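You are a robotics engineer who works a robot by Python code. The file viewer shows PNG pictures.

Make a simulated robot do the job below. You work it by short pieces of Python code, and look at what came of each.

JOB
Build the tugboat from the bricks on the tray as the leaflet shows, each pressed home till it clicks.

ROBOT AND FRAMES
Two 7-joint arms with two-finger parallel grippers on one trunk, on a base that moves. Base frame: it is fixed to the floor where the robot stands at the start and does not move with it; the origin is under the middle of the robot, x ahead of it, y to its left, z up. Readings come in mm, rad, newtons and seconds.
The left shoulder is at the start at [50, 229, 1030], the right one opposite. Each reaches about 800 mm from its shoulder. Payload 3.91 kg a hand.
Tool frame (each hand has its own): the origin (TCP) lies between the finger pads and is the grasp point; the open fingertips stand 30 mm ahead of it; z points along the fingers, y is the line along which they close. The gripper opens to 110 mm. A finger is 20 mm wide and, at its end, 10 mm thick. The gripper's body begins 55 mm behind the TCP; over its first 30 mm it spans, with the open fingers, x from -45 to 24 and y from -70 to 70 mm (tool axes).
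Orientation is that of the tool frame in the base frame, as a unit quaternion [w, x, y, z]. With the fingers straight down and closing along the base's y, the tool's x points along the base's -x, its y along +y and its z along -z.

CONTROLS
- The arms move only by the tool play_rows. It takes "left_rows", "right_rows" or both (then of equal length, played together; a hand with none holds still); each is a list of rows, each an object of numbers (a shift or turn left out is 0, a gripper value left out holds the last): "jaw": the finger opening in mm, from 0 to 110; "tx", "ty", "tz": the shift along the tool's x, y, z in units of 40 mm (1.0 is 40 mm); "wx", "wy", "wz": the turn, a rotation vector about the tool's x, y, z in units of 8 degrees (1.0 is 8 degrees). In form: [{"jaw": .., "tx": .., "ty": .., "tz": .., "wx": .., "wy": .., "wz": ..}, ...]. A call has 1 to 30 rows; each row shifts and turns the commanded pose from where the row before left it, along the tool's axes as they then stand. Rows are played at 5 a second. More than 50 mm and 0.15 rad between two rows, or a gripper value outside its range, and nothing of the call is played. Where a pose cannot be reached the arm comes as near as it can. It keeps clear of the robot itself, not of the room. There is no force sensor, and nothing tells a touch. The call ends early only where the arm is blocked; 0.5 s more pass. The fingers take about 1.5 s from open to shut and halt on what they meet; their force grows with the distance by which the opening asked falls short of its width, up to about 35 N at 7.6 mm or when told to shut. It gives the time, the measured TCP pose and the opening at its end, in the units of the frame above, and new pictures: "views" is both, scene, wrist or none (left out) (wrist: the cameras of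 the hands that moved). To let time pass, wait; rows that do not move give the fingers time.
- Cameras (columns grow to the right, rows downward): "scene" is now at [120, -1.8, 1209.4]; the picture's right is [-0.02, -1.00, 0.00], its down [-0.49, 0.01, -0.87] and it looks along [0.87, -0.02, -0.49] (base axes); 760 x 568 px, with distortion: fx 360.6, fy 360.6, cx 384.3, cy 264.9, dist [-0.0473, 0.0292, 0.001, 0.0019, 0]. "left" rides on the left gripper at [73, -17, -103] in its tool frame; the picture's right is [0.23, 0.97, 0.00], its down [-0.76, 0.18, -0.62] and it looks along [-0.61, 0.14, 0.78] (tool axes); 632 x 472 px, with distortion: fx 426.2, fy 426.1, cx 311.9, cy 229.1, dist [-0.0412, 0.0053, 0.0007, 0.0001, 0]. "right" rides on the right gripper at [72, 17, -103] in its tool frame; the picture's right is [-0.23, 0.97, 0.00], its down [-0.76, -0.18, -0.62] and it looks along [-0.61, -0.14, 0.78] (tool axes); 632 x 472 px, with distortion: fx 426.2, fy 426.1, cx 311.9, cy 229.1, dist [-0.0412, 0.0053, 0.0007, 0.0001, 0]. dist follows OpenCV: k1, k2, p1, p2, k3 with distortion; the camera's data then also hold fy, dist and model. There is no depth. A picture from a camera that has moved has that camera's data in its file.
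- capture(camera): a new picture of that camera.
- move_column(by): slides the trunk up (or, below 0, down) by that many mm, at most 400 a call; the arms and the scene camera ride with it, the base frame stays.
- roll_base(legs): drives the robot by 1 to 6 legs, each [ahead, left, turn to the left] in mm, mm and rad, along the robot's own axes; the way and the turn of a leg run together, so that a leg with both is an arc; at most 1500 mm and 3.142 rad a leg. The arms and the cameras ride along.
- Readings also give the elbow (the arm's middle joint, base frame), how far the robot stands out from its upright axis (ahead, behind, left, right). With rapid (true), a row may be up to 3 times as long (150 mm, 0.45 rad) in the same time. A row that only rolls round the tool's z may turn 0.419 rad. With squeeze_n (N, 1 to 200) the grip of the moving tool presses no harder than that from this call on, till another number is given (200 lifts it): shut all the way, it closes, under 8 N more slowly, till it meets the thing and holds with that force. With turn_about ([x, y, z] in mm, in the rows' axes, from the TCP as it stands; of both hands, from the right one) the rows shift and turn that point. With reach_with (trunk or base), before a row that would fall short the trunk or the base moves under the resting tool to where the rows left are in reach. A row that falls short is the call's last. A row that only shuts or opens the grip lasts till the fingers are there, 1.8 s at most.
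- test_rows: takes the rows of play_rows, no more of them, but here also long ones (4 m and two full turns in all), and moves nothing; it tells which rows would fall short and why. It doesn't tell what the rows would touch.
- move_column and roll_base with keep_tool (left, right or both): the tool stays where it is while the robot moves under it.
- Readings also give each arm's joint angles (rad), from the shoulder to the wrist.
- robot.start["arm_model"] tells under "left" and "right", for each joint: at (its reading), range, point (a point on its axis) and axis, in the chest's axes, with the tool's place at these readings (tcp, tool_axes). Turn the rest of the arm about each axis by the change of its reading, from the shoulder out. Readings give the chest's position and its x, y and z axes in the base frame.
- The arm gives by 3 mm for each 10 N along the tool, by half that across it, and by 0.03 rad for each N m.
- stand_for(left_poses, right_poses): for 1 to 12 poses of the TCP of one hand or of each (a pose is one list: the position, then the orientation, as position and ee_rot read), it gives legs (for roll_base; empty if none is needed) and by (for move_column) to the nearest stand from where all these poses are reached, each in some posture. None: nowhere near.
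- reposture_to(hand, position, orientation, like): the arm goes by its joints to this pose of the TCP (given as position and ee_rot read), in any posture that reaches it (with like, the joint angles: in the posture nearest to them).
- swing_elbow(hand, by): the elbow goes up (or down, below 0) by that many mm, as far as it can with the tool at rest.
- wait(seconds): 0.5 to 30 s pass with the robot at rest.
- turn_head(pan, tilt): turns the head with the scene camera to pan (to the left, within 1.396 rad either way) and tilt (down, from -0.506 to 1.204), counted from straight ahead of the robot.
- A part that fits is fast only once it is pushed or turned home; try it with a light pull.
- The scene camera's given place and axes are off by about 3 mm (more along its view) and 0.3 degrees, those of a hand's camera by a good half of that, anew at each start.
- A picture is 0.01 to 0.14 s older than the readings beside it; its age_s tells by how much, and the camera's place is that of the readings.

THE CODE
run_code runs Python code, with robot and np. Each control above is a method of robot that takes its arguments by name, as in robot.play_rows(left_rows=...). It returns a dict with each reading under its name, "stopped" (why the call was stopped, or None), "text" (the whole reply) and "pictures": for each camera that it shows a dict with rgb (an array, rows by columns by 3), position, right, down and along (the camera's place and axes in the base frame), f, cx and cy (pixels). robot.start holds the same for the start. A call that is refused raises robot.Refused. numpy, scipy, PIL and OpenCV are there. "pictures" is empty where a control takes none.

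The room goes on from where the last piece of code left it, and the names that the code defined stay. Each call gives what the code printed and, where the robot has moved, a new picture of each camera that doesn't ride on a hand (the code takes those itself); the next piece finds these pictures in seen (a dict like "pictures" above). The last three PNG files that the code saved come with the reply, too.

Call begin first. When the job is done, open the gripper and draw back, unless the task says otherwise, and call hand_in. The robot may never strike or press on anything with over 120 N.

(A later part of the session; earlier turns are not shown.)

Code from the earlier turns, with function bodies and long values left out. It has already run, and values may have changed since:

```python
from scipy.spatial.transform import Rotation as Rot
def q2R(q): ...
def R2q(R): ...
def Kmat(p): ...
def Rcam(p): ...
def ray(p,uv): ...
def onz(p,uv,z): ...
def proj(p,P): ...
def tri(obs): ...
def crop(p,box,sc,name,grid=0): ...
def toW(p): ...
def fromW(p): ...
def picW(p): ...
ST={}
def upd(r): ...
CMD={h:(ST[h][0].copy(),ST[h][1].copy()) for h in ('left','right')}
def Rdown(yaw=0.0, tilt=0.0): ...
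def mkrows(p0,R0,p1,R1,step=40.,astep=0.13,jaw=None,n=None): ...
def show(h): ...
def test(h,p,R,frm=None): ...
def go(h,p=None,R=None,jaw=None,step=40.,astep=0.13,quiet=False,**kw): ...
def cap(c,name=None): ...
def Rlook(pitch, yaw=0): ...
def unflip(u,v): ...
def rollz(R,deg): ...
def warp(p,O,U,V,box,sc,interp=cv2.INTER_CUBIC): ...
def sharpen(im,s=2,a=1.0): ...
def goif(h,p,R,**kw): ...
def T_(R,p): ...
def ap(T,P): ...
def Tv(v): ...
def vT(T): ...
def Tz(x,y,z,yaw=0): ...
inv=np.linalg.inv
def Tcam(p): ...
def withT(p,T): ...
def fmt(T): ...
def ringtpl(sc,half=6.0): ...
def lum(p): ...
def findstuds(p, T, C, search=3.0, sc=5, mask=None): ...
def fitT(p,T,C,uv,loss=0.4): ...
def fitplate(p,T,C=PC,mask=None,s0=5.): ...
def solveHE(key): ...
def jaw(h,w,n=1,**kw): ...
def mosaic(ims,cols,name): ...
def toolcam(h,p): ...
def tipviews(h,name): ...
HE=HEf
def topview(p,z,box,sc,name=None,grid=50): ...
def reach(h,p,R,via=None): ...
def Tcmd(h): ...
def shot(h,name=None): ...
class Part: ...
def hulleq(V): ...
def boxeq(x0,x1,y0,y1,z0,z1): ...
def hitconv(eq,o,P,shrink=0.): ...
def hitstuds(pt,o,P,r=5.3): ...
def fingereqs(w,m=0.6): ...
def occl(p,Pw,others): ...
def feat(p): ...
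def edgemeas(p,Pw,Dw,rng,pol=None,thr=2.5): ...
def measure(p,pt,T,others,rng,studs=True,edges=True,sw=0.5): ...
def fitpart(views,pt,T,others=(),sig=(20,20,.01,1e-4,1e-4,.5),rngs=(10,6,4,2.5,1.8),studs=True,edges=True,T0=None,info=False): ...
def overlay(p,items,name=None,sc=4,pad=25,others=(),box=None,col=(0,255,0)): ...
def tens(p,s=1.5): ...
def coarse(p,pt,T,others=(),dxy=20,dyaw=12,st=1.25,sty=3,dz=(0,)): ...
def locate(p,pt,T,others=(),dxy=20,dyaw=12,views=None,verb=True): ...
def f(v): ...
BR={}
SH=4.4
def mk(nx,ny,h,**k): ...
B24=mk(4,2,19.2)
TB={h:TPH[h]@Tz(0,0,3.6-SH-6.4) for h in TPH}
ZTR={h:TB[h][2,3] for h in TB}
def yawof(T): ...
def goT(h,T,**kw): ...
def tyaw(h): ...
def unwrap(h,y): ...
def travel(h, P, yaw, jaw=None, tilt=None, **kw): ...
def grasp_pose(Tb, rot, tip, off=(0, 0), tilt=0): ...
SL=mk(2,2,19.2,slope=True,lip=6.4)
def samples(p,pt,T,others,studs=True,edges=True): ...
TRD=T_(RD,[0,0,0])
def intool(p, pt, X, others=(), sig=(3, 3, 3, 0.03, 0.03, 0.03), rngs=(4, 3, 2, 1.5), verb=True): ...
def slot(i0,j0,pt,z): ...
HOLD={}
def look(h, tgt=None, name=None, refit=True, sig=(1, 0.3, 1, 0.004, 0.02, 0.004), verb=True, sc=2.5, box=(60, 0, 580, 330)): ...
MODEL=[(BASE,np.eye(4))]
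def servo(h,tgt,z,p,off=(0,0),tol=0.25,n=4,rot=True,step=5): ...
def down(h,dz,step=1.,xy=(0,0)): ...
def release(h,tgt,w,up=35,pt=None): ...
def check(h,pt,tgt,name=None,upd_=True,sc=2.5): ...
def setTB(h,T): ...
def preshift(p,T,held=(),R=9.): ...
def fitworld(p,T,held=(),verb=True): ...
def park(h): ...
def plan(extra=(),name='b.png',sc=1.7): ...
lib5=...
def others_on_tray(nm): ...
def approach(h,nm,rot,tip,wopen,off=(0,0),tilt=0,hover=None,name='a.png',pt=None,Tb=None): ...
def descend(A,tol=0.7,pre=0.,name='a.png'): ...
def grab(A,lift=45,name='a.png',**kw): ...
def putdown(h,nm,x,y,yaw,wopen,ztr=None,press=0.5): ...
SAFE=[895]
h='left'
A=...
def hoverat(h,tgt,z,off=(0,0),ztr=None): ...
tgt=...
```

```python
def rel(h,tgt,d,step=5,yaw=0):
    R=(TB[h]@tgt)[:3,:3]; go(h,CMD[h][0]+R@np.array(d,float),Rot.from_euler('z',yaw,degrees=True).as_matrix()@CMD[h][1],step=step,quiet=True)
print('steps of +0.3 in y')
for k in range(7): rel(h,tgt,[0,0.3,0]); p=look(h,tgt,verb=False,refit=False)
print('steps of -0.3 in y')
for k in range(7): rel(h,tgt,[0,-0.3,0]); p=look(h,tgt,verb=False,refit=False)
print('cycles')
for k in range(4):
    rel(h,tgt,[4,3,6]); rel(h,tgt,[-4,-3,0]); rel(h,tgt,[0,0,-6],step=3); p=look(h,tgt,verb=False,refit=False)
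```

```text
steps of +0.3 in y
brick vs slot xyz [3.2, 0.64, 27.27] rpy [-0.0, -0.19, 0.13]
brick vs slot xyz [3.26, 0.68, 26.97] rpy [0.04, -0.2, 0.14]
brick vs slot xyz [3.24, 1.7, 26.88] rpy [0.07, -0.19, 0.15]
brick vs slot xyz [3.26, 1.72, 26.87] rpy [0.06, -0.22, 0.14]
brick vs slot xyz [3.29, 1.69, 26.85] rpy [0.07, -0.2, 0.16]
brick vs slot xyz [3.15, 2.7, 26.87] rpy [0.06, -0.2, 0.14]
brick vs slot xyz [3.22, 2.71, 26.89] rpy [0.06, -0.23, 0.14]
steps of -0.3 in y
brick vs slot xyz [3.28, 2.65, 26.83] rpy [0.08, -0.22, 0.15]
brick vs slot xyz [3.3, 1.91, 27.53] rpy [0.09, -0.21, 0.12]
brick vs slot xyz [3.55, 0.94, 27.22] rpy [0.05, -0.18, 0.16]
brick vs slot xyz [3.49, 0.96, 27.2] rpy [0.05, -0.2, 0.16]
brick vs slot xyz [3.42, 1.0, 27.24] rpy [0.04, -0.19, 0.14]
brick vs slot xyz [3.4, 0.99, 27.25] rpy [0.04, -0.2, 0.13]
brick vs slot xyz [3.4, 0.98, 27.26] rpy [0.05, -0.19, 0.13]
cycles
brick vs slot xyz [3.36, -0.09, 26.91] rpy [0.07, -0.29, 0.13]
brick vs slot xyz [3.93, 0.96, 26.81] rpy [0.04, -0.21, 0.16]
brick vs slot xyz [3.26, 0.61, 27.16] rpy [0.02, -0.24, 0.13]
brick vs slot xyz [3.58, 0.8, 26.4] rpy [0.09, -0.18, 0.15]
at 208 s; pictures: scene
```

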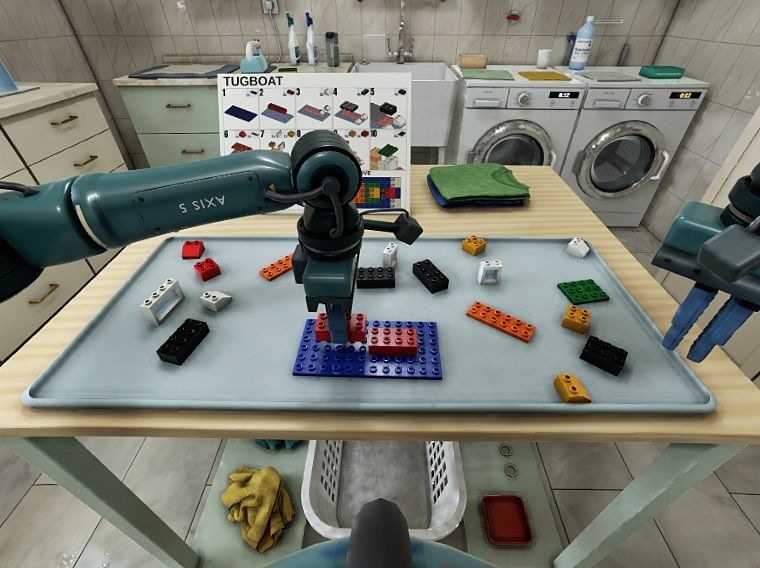

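```python
lib6=r'''
def touch(h,tgt,p,over=2.0):
    # from a few mm above the studs straight down to a light touch
    dz=p['E'][2,3]-4.2+over
    down(h,dz,step=1.3); return look(h,tgt,verb=False)
def enter(h,tgt,p,bias=(0,0),tries=6,zin=3.75,gain=0.75):
    for k in range(tries):
        E=p['E']
        for m in range(3):
            e=np.array([E[0,3]-bias[0],E[1,3]-bias[1]]); yw=yawof(E)
            if np.abs(e).max()<0.45 and abs(yw)<0.4 and E[2,3]<7.5 and E[2,3]>4.6: break
            rel(h,tgt,[-gain*e[0],-gain*e[1],6-E[2,3]],yaw=-gain*yw if abs(yw)>0.25 else 0,step=3)
            p=look(h,tgt,verb=False); E=p['E']
        print(' touch:',end=' '); p=touch(h,tgt,p); E=p['E']
        if E[2,3]<zin: print('entered'); return p,True
        rel(h,tgt,[0,0,3.8],step=2); e=np.array([E[0,3]-bias[0],E[1,3]-bias[1]])
        rel(h,tgt,[-0.5*e[0],-0.5*e[1],0]); p=look(h,tgt,verb=False)
    return p,False
def press(h,tgt,p,maxover=14,st=2.,zfree=None):
    zfree=TB[h][2,3] if zfree is None else zfree
    while True:
        over=zfree-p['TB'][2,3]
        if p['E'][2,3]<0.9 or over>maxover: break
        down(h,st,step=1); p=lookp(h,tgt,p,st)
        print('     overtravel %.1f'%(zfree-p['TB'][2,3]),'X',fmt(TRD@p['X']))
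    return p,p['E'][2,3]<0.9
def lookp(h,tgt,p,dz):
    old=TB[h].copy(); TB[h]=Tz(0,0,-dz*0.7)@p['TB']
    try: return look(h,tgt,verb=False,sig=(1,.3,1.5,.004,.03,.004))
    finally: TB[h]=old
def unload(h,p,keep=1.0):
    over=TB[h][2,3]-p['TB'][2,3]
    if over>keep: down(h,-(over-keep),step=2.5)
'''
open('lib6.py','w').write(lib6); exec(lib6)
T=p['TB']; q,Y=MODEL[1]
Tn,inf=fitpart([p],q,T@Y,[p['items'][0],p['items'][2]],sig=(1,1,.05,.002,.002,.01),rngs=(3,2,1.5),info=True); print('first brick seen from the bow',fmt(inv(T@Y)@Tn))
E=p['E']; rel(h,tgt,[2.5-E[0,3],-E[1,3],0]); rel(h,tgt,[0,0,6.5-E[2,3]],step=5); p=look(h,tgt,'a.png')
p,ok=enter(h,tgt,p,tries=3)
overlay(p,p['items'],'b.png',sc=2.5,box=(60,0,580,330));
```

```text
first brick seen from the bow xyz [-0.0, -0.14, 0.01] rpy [0.03, 0.04, -0.14]
world xyz [573.94, 19.64, 805.15] rpy [0.01, 0.09, -91.9] studs 6 rms 0.10 edges 270 inl 0.94
in hand xyz [0.12, -0.05, -36.19] rpy [-0.09, 0.11, -0.03] n 279 inl 0.94
brick vs slot xyz [1.8, 0.47, 8.04] rpy [-0.07, 0.2, 0.2]
brick vs slot xyz [0.49, -0.68, 6.17] rpy [-0.04, 0.16, 0.17]
brick vs slot xyz [0.58, -0.25, 6.4] rpy [-0.05, 0.2, 0.16]
brick vs slot xyz [0.71, -0.31, 5.51] rpy [-0.09, -0.05, 0.1]
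 touch: brick vs slot xyz [-0.04, -0.12, 3.91] rpy [-0.18, 0.01, 0.01]
brick vs slot xyz [-0.04, -0.12, 3.93] rpy [-0.12, -0.03, 0.0]
brick vs slot xyz [-0.04, -0.12, 3.94] rpy [-0.12, -0.04, -0.0]
brick vs slot xyz [-1.92, -2.18, 10.87] rpy [-1.87, 0.11, 0.1]
brick vs slot xyz [-0.03, -0.12, 3.94] rpy [-0.13, -0.05, -0.0]
 touch: brick vs slot xyz [-0.04, -0.12, 3.95] rpy [-0.13, -0.02, 0.0]
brick vs slot xyz [-0.05, -0.12, 3.97] rpy [-0.15, -0.03, -0.01]
brick vs slot xyz [-1.04, -1.36, 7.7] rpy [-1.03, 0.5, 0.17]
brick vs slot xyz [-0.05, -0.12, 3.97] rpy [-0.14, -0.02, -0.01]
brick vs slot xyz [-0.84, -0.01, 7.67] rpy [2.11, 0.67, -0.08]
 touch: brick vs slot xyz [-0.04, -0.12, 3.95] rpy [-0.14, 0.01, -0.02]
brick vs slot xyz [-0.05, -0.13, 3.97] rpy [-0.15, 0.0, -0.01]
at 221 s; pictures: scene, a.png, b.png
```

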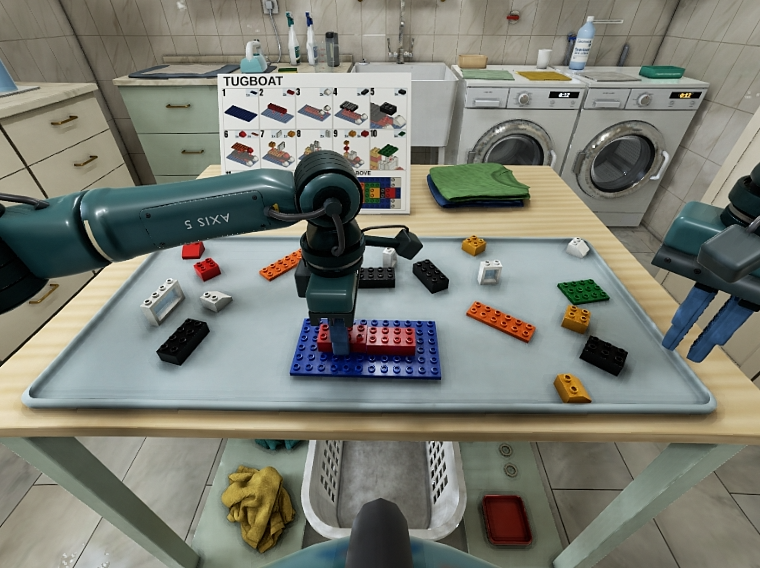

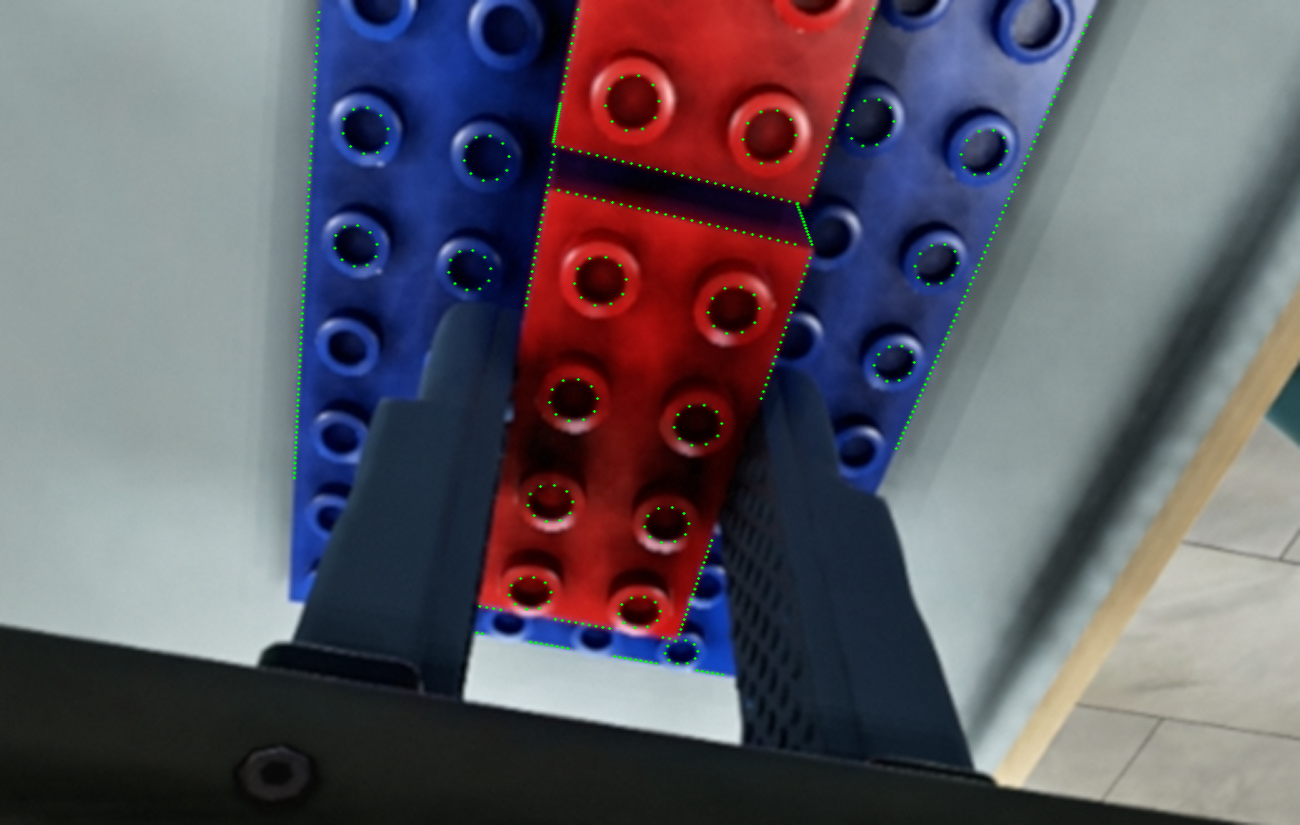

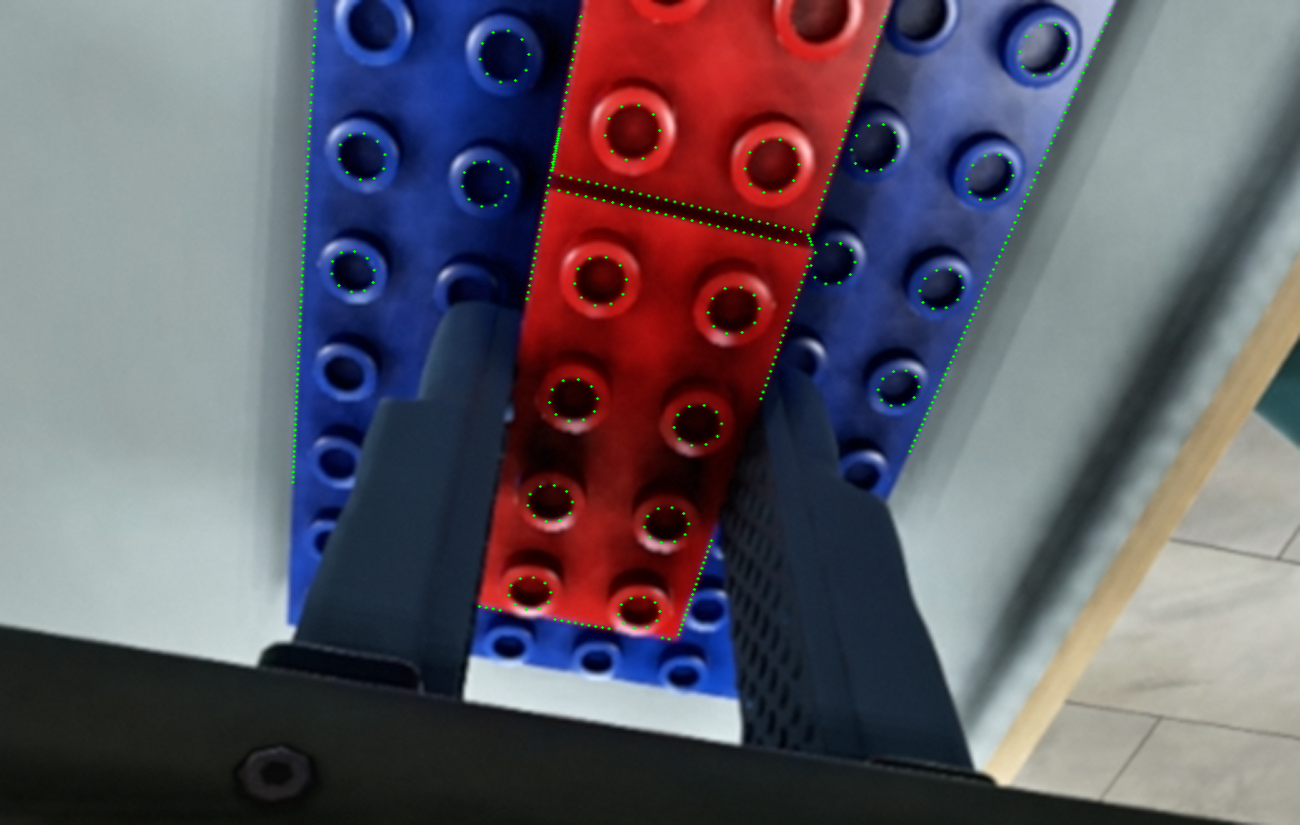

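```python
print(fmt(p['TB']),fmt(TB[h]))
p,ok=press(h,tgt,p,maxover=15); print(ok)
overlay(p,p['items'],'b.png',sc=2.5,box=(60,0,580,330));
```

```text
xyz [569.95, 21.96, 809.14] rpy [-0.03, -0.0, -91.77] xyz [572.4, 20.2, 803.96] rpy [0.0, 0.0, -92.1]
brick vs slot xyz [-0.11, -0.13, 4.05] rpy [-0.14, 0.05, -0.01]
     overtravel -3.2 X xyz [0.16, -0.08, -36.16] rpy [-0.11, 0.05, -0.11]
brick vs slot xyz [-0.08, -0.13, 4.02] rpy [-0.13, 0.06, -0.01]
     overtravel -1.1 X xyz [0.18, -0.07, -36.19] rpy [-0.11, 0.04, -0.12]
brick vs slot xyz [-0.1, -0.14, 4.01] rpy [-0.16, 0.1, -0.01]
     overtravel 0.8 X xyz [0.17, -0.07, -36.17] rpy [-0.11, 0.06, -0.12]
brick vs slot xyz [-0.11, -0.14, 3.89] rpy [-0.15, 0.1, -0.02]
     overtravel 2.7 X xyz [0.16, -0.07, -36.16] rpy [-0.11, 0.07, -0.11]
brick vs slot xyz [-0.13, -0.14, 3.82] rpy [-0.29, 0.11, -0.02]
     overtravel 4.6 X xyz [0.15, -0.07, -36.15] rpy [-0.1, 0.08, -0.11]
brick vs slot xyz [-0.14, -0.15, 3.67] rpy [-0.34, 0.13, -0.02]
     overtravel 6.5 X xyz [0.15, -0.07, -36.15] rpy [-0.11, 0.08, -0.12]
brick vs slot xyz [-0.13, -0.16, 3.49] rpy [-0.45, 0.16, -0.01]
     overtravel 8.3 X xyz [0.15, -0.08, -36.16] rpy [-0.12, 0.07, -0.12]
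brick vs slot xyz [-0.1, -0.15, 3.31] rpy [-0.62, 0.19, 0.01]
     overtravel 10.2 X xyz [0.18, -0.08, -36.19] rpy [-0.12, 0.06, -0.1]
brick vs slot xyz [0.19, -0.04, 0.42] rpy [-0.37, 0.11, -0.0]
     overtravel 9.7 X xyz [0.48, 0.04, -36.57] rpy [-0.05, -0.02, -0.09]
True
at 226 s; pictures: scene, b.png
```

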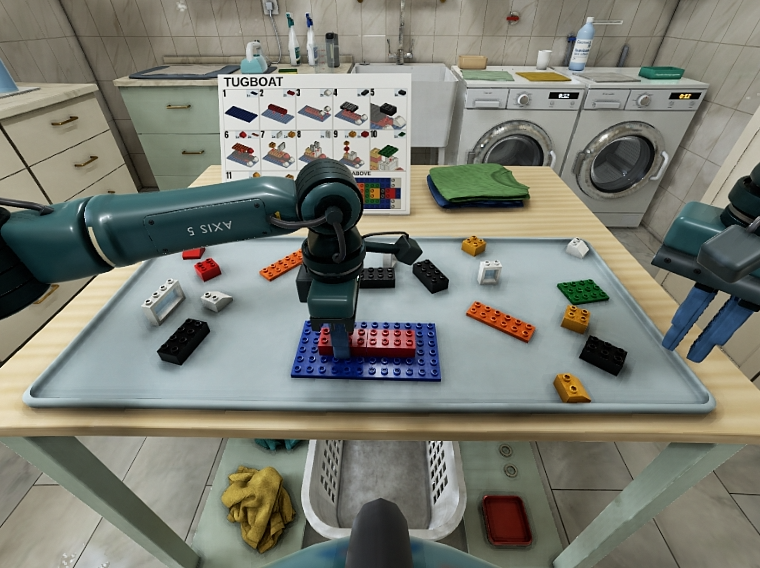

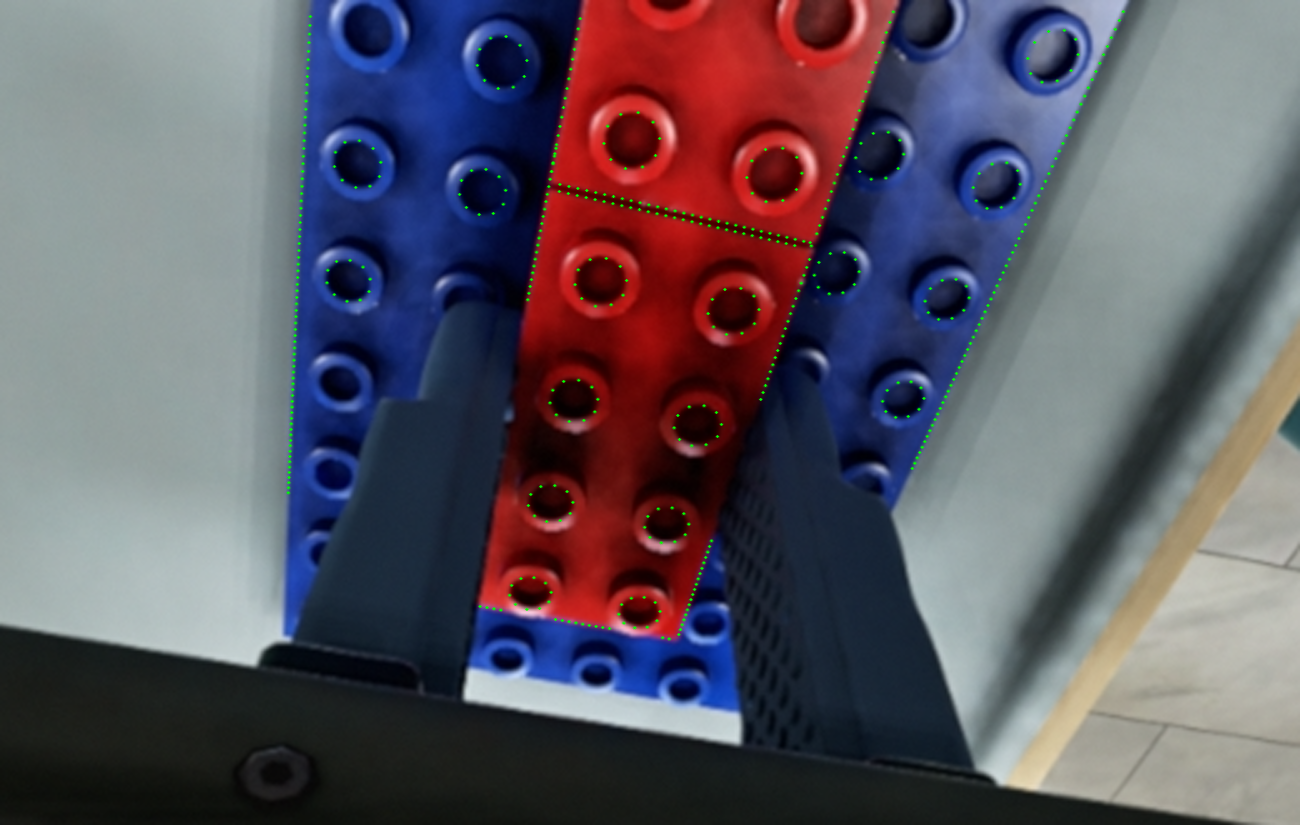

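```python
setTB(h,p['TB']); unload(h,p)
release(h,tgt,42)
p=check(h,B24,tgt,'a.png'); MODEL.append((B24,tgt))
def touchtest(h,x,y,zsurf,yawrel):
    G=TB[h]@Tz(x,y,zsurf+6)@T_(Rdown(yawrel),[0,0,0])@Tz(0,0,-30)
    go(h,[G[0,3],G[1,3],CMD[h][0][2]],jaw=2,quiet=True); goT(h,G,step=8,quiet=True)
    for k in range(9):
        p=shot(h); T=fitworld(p,TB[h],verb=False); tip=ap(inv(T)@p['cmd'],[[0,0,30]])[0]
        print('tip above surface %.2f'%(tip[2]-zsurf),'plate',fmt(T))
        if T[2,3]<TB[h][2,3]-1.5: break
        down(h,1.2)
    go(h,CMD[h][0]+[0,0,40],step=10)
touchtest(h,-32,0,6.4+19.2+SH,180)
```

```text
world xyz [570.06, 22.12, 804.4] rpy [-0.25, 0.16, -91.79] studs 16 rms 0.13 edges 259 inl 0.98
placed vs slot xyz [-0.69, -0.13, 1.66] rpy [0.07, 0.99, 0.1] n 349 inl 0.82
tip above surface 5.49 plate xyz [570.66, 21.19, 804.59] rpy [-0.23, -0.21, -91.88]
tip above surface 4.55 plate xyz [570.55, 21.24, 804.3] rpy [-0.26, -0.16, -91.92]
tip above surface 2.79 plate xyz [570.44, 21.3, 804.86] rpy [-0.3, -0.14, -91.91]
tip above surface 1.67 plate xyz [570.43, 22.27, 804.78] rpy [-0.29, -0.16, -91.92]
tip above surface 0.98 plate xyz [570.4, 21.36, 804.24] rpy [-0.31, -0.1, -91.9]
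tip above surface 1.00 plate xyz [570.42, 21.37, 803.01] rpy [-0.31, -0.08, -91.91]
tip above surface 1.00 plate xyz [570.29, 21.4, 801.77] rpy [-0.46, -0.02, -91.95]
left p [567.7  52.1 904. ] err [-3.4 -2.   1.2] rerr(deg) [-0.12 -0.34  0.12] w 0.3 j [ 1.64  0.42 -1.45  1.73 -1.49  1.7  -0.28] t 235.5
at 236 s; pictures: scene, a.png
```

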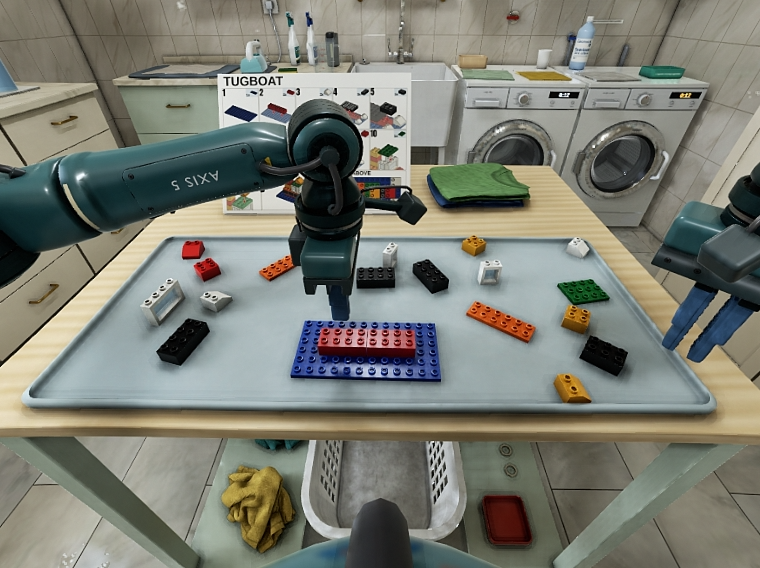

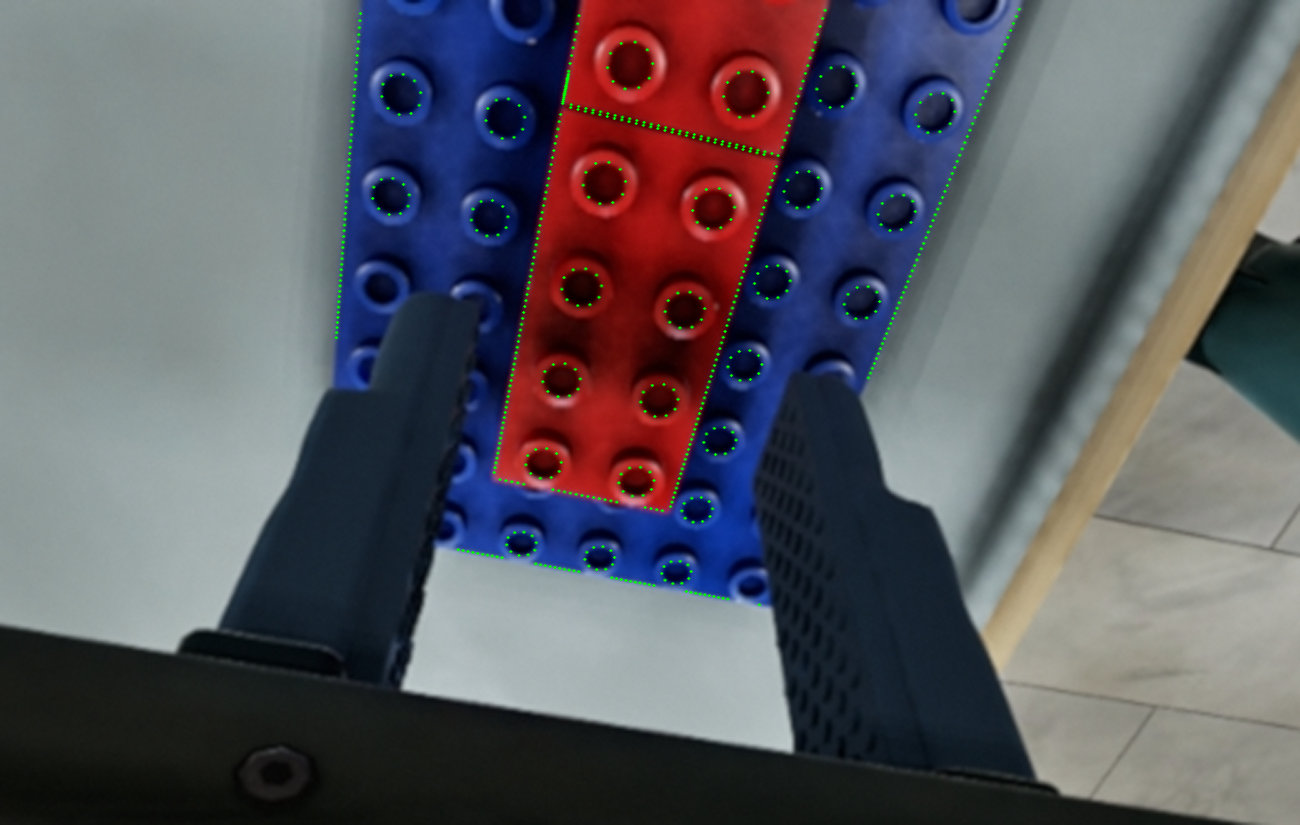

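```python
def check(h,pt,tgt,name=None,upd_=True,sc=2.5):
    p=shot(h); T=fitworld(p,TB[h],[(pt,TB[h]@tgt)])
    items=[(q,T@Y) for q,Y in MODEL]
    Tn,inf=fitpart([p],pt,T@tgt@Tz(0,0,1),items,sig=(.03,.03,4,.02,.02,.002),rngs=(6,4,3,2,1.5),info=True)
    E=inv(T@tgt)@Tn; print('placed vs slot',fmt(E),'n',inf['n'],'inl %.2f'%inf['inl'])
    if name: overlay(p,items+[(pt,T@tgt)],name,sc=sc,box=(60,0,580,330))
    if upd_: setTB(h,T)
    p['TB']=T; p['E']=E
    return p
A=approach(h,'whA',180,8.5,44,off=(-1,0))
if A and descend(A): grab(A)
```

```text
left p [659.3 264.4 895.7] err [-1.4 -0.3  0.7] rerr(deg) [-0.25 -0.21  0.09] w 43.7 j [ 1.64  0.8  -1.49  1.47 -1.53  1.7   0.22] t 237.8
high  xyz [662.12, 264.46, 803.96] rpy [0.0, 0.0, -26.39] 231 0.82
hover xyz [663.16, 263.64, 804.53] rpy [0.0, 0.0, -26.68] 234 0.95
grasp err xyz [0.04, 0.68, 1.03] rpy [0.0, -0.0, 0.12] 222 0.89
grasp err xyz [-0.43, -0.14, -0.26] rpy [0.0, 0.0, 0.08] 217 0.94
width 30.5
in hand xyz [-1.61, -0.04, -38.64] rpy [-0.0, 0.21, 179.98] n 153 inl 0.80
width 30.5
at 244 s; pictures: scene, a.png
```

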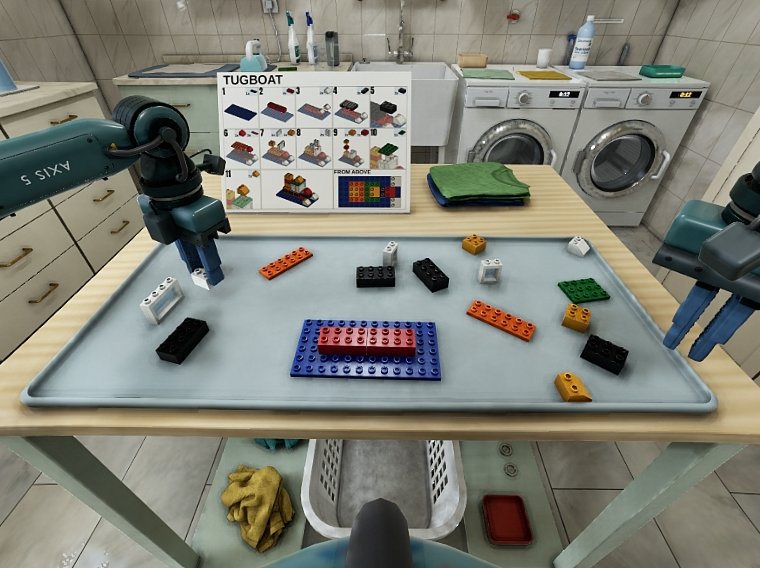

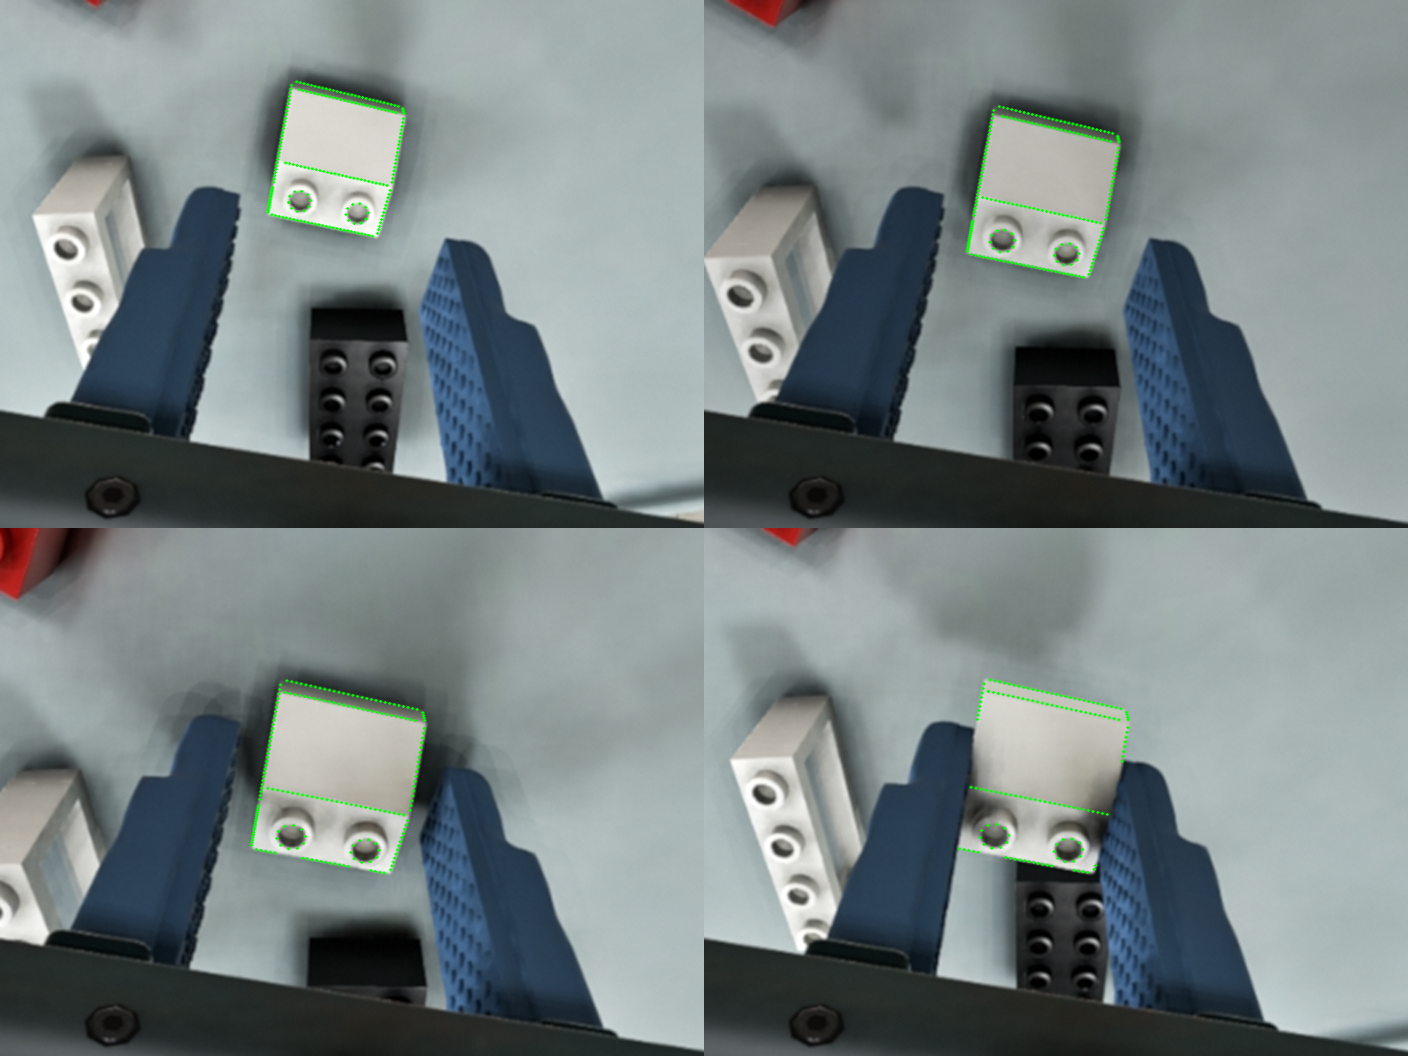

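```python
lib7=r'''
_look=look
def look(h,tgt=None,name=None,refit=True,sig=(1,.3,.08,.003,.006,.004),verb=True,**k): return _look(h,tgt,name,refit,sig,verb,**k)
def lookp(h,tgt,p,dz):
    old=TB[h].copy(); TB[h]=Tz(0,0,-dz*0.7)@p['TB']
    try: return look(h,tgt,verb=False,sig=(.1,.3,1.5,.003,.02,.004))
    finally: TB[h]=old
def fixz(h,A,corr=0.35):
    pt,X=HOLD[h]; X=X.copy(); z=A['X'][2,3]-corr; o=HE[h][:3,3]; c=ap(X,[[0,0,pt.h*.8]])[0]; d=(c-o)/(c-o)[2]
    X[:3,3]+=d*(z-X[2,3]); HOLD[h]=(pt,X); print('held',fmt(TRD@X))
def enter(h,tgt,p,bias=(0,0),tries=5,gain=0.75,lim=0.42):
    for k in range(tries):
        E=p['E']
        for m in range(4):
            e=np.array([E[0,3]-bias[0],E[1,3]-bias[1]]); yw=yawof(E)
            if np.abs(e).max()<0.5 and abs(yw)<0.4 and E[2,3]<7.5 and E[2,3]>4.6: break
            rel(h,tgt,[-gain*e[0],-gain*e[1],6-E[2,3]],yaw=-gain*yw if abs(yw)>0.25 else 0,step=3)
            p=look(h,tgt,verb=False); E=p['E']
        setTB(h,p['TB']); TB[h][2,3]=p['TB'][2,3]
        print(' touch:',end=' '); p=touch(h,tgt,p); E=p['E']; e=np.array([E[0,3]-bias[0],E[1,3]-bias[1]])
        if (E[2,3]<3.75 and np.abs(e).max()<0.7) or (np.abs(e).max()<lim and E[2,3]<4.3): print('entered'); return p,True
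        rel(h,tgt,[0,0,3.8],step=2); p=look(h,tgt,verb=False)
        if p['E'][2,3]<4.3 and p['TB'][2,3]>TB[h][2,3]+0.8: print('plate follows: entered'); down(h,3.5); return look(h,tgt,verb=False),True
    return p,False
def lower(h,tgt,p,off=(0,0),z=6.5,name='a.png'):
    HOLD[h]=(HOLD[h][0],p['X']); E=p['E']
    rel(h,tgt,[off[0]-E[0,3],off[1]-E[1,3],0],yaw=-yawof(E)); rel(h,tgt,[0,0,z-E[2,3]],step=4); return look(h,tgt,name)
def finish(h,tgt,p,w,up=35,name='a.png'):
    pt=HOLD[h][0]; setTB(h,p['TB']); unload(h,p); release(h,tgt,w,up); TB[h][2,3]=ZTR[h]
    p=check(h,pt,tgt,name); MODEL.append((pt,tgt)); return p
'''
open('lib7.py','w').write(lib7); exec(lib7)
fixz(h,A)
tgt=slot(10,4,SL,6.4)
p=hoverat(h,tgt,27,off=(2,2))
```

```text
held xyz [-1.74, -0.07, -38.41] rpy [-0.0, 0.21, 179.98]
left p [600.4 -60.7 900.7] err [-1.1 -1.5  0.3] rerr(deg) [0.07 0.09 0.03] w 30.5 j [ 1.65  0.03 -1.48  1.3  -1.52  1.68 -0.33] t 246.9
brick vs slot xyz [3.18, 1.21, 51.35] rpy [-0.09, 0.36, -0.27]
world xyz [570.87, 22.27, 804.28] rpy [0.22, -0.14, -91.71] studs 10 rms 0.08 edges 394 inl 0.89
in hand xyz [-1.78, 0.02, -38.39] rpy [-0.0, 0.12, 179.97] n 167 inl 0.75
brick vs slot xyz [1.42, 1.91, 26.37] rpy [-0.22, 0.26, -0.09]
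at 248 s; pictures: scene, a.png
```

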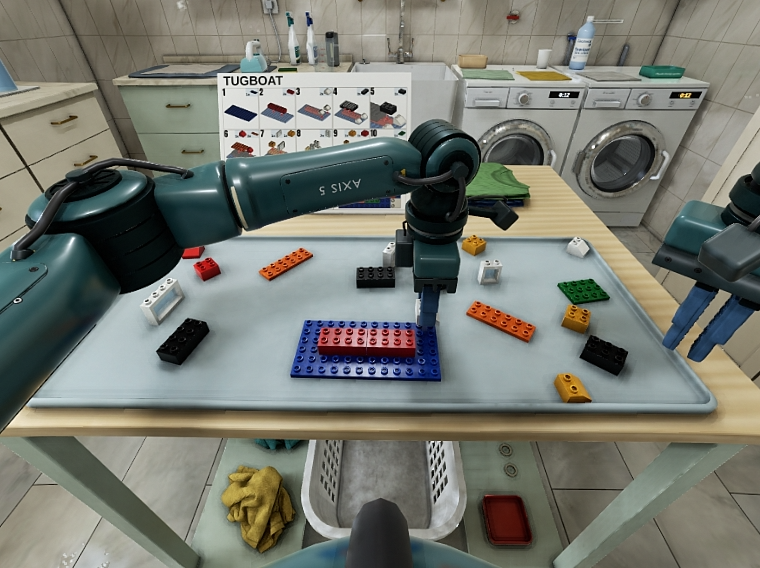

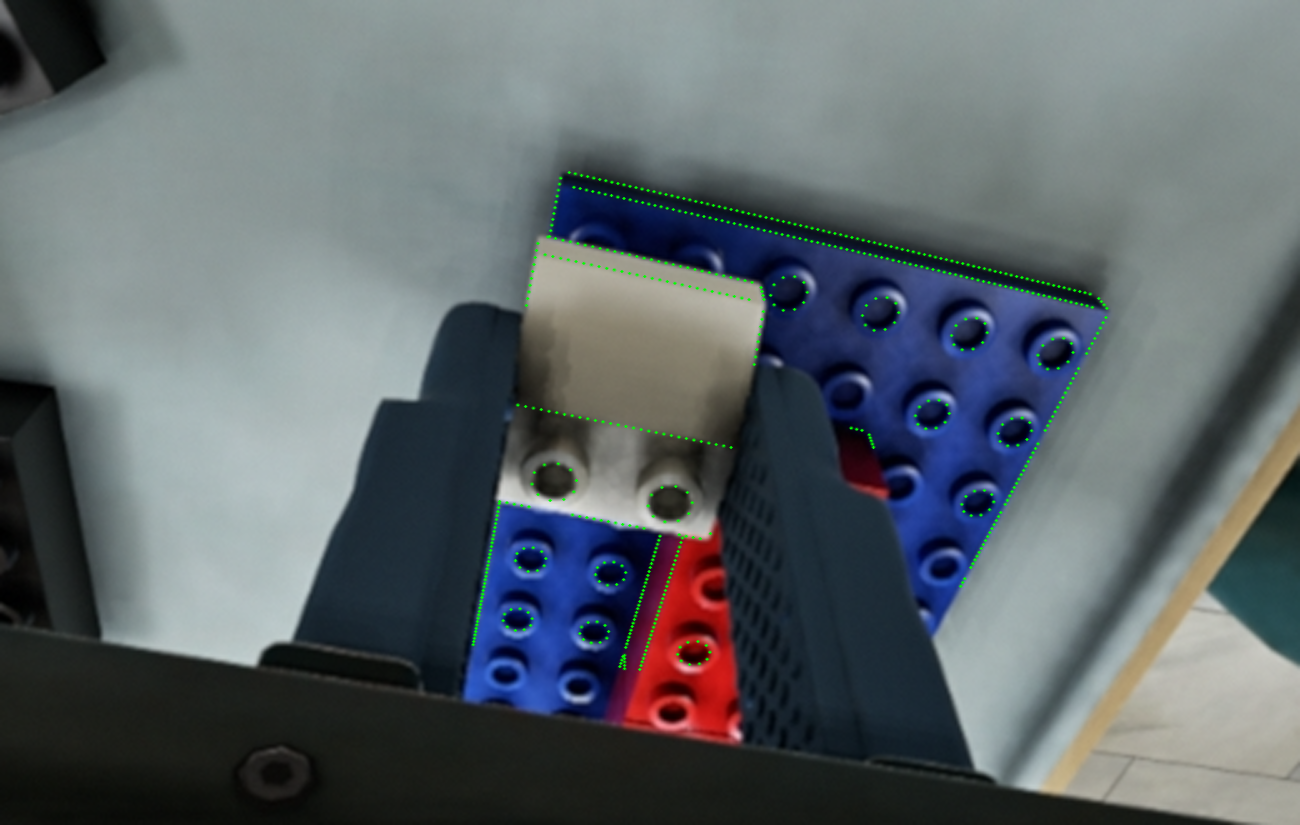

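```python
p=lower(h,tgt,p,off=(1,1))
p,ok=enter(h,tgt,p,tries=3)
if ok: p,ok=press(h,tgt,p,maxover=11); print(ok)
overlay(p,p['items'],'b.png',sc=2.5,box=(60,0,580,330));
```

```text
world xyz [569.79, 21.63, 805.44] rpy [0.17, -0.28, -91.57] studs 10 rms 0.11 edges 323 inl 0.87
in hand xyz [-1.79, 0.02, -38.38] rpy [0.0, 0.05, 179.98] n 167 inl 0.84
brick vs slot xyz [0.4, 1.78, 5.18] rpy [-0.17, 0.33, -0.13]
brick vs slot xyz [0.41, 0.06, 6.41] rpy [-0.12, 0.34, -0.15]
 touch: brick vs slot xyz [0.19, 0.15, 3.89] rpy [-0.14, 0.23, -0.11]
entered
brick vs slot xyz [0.22, 0.17, 3.75] rpy [-0.04, 0.24, -0.09]
     overtravel 3.3 X xyz [-1.8, 0.01, -38.33] rpy [0.0, 0.08, 179.98]
brick vs slot xyz [0.18, 0.18, 3.45] rpy [0.04, 0.05, -0.08]
     overtravel 4.7 X xyz [-1.8, 0.02, -38.33] rpy [-0.0, 0.06, 179.97]
brick vs slot xyz [0.2, 0.15, 1.77] rpy [0.15, -0.02, -0.15]
     overtravel 5.1 X xyz [-1.76, 0.02, -38.39] rpy [0.01, -0.08, 179.98]
brick vs slot xyz [0.18, 0.18, 0.56] rpy [0.18, -0.1, -0.09]
     overtravel 5.8 X xyz [-1.75, 0.02, -38.42] rpy [0.01, -0.11, 179.99]
True
at 254 s; pictures: scene, a.png, b.png
```

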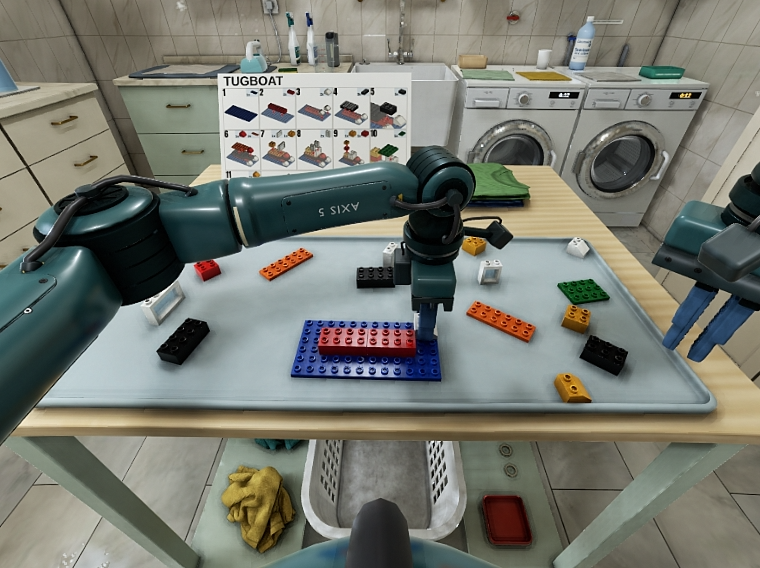

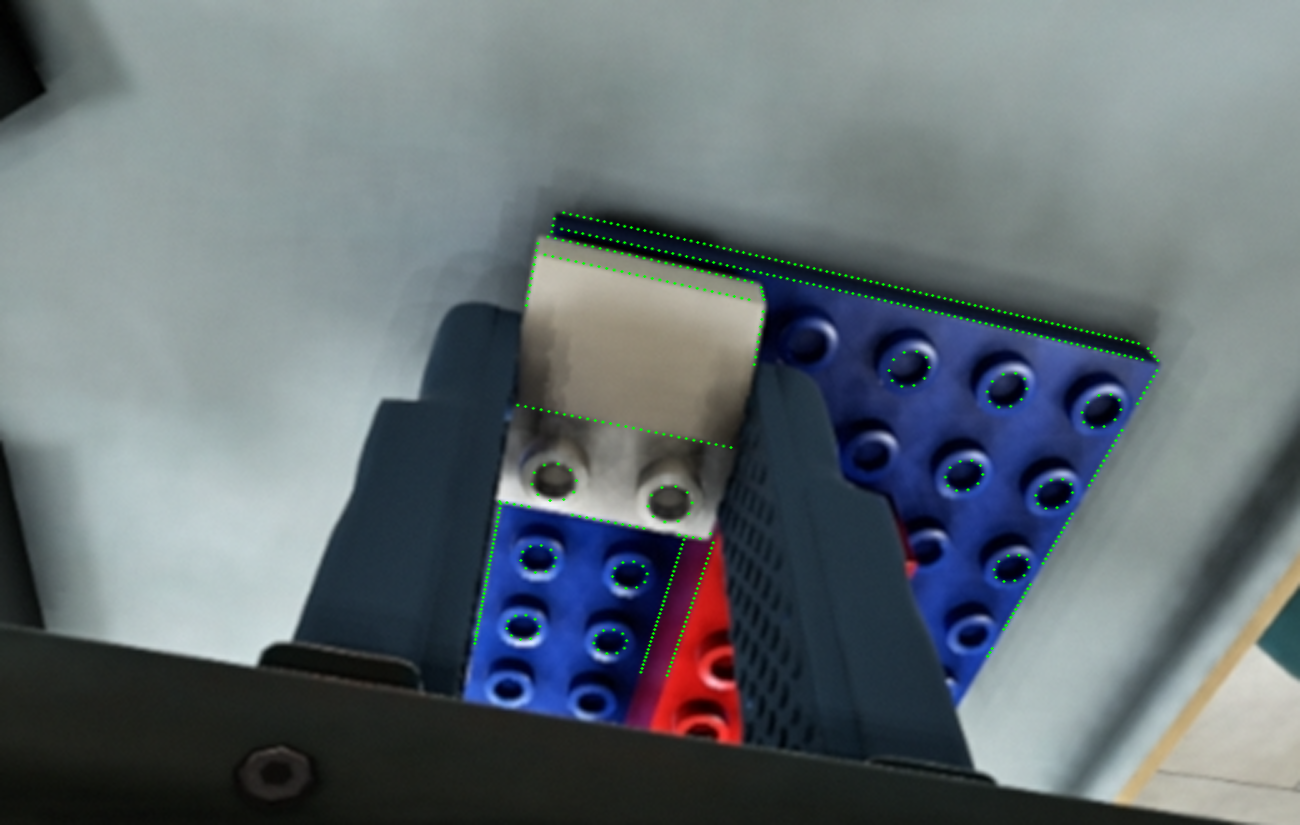

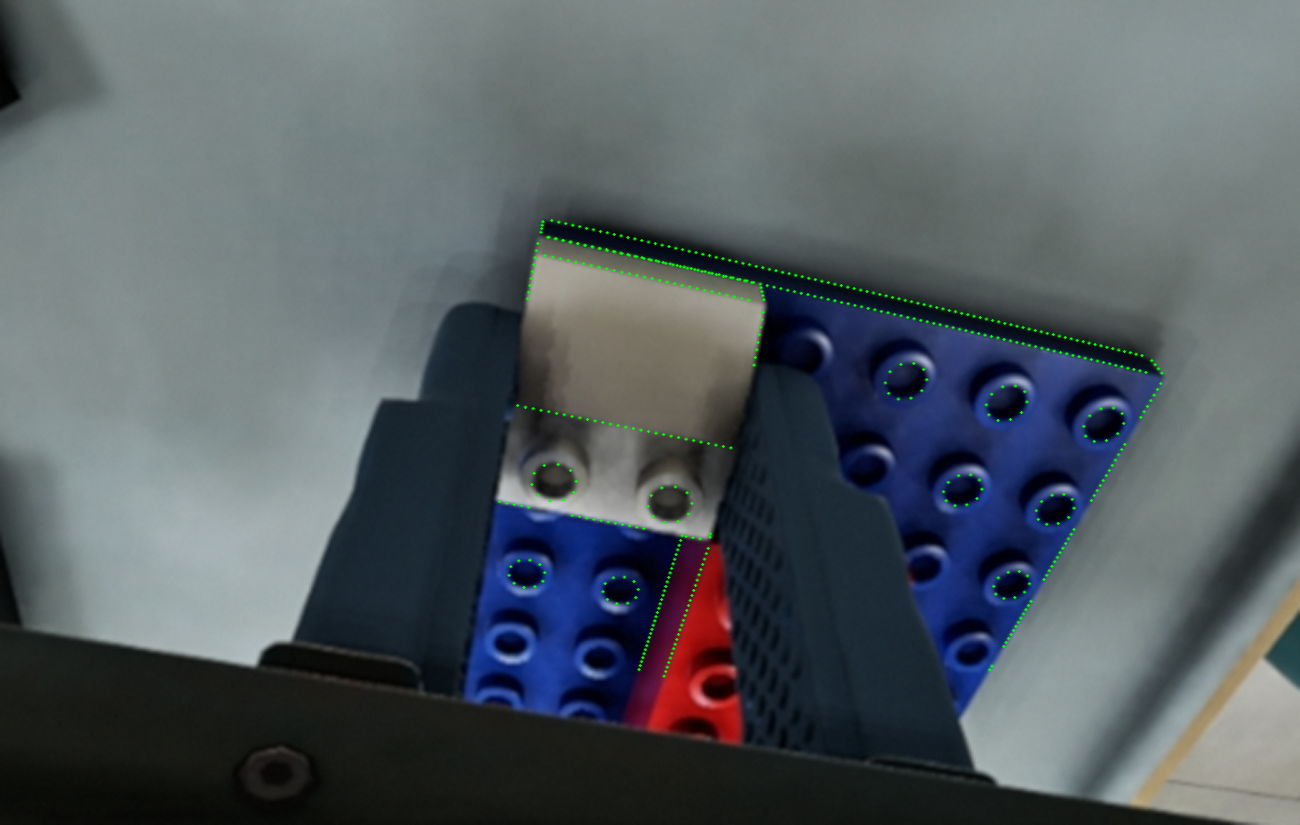

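```python
def home(h,tgt,p,n=2,st=1.7,maxover=19):
    for k in range(5):
        z0=p['E'][2,3]
        if TB[h][2,3]-p['TB'][2,3]+st>maxover: break
        down(h,st,step=1); p=lookp(h,tgt,p,st); print('     overtravel %.1f'%(TB[h][2,3]-p['TB'][2,3]),'X',fmt(TRD@p['X']))
        if k>=n-1 and z0-p['E'][2,3]<0.12: break
    return p
p=home(h,tgt,p)
p=finish(h,tgt,p,40)
```

```text
brick vs slot xyz [0.2, 0.19, 0.61] rpy [0.17, -0.09, -0.1]
     overtravel 7.6 X xyz [-1.75, 0.02, -38.41] rpy [0.01, -0.08, 179.98]
brick vs slot xyz [0.19, 0.19, 0.57] rpy [0.17, -0.16, -0.08]
     overtravel 9.2 X xyz [-1.75, 0.03, -38.43] rpy [0.01, -0.15, 179.98]
world xyz [569.77, 22.18, 806.25] rpy [-0.13, 0.01, -91.65] studs 12 rms 0.08 edges 436 inl 0.93
placed vs slot xyz [0.01, 0.02, 0.62] rpy [0.12, 0.49, -0.05] n 231 inl 0.92
at 258 s; pictures: scene, a.png
```

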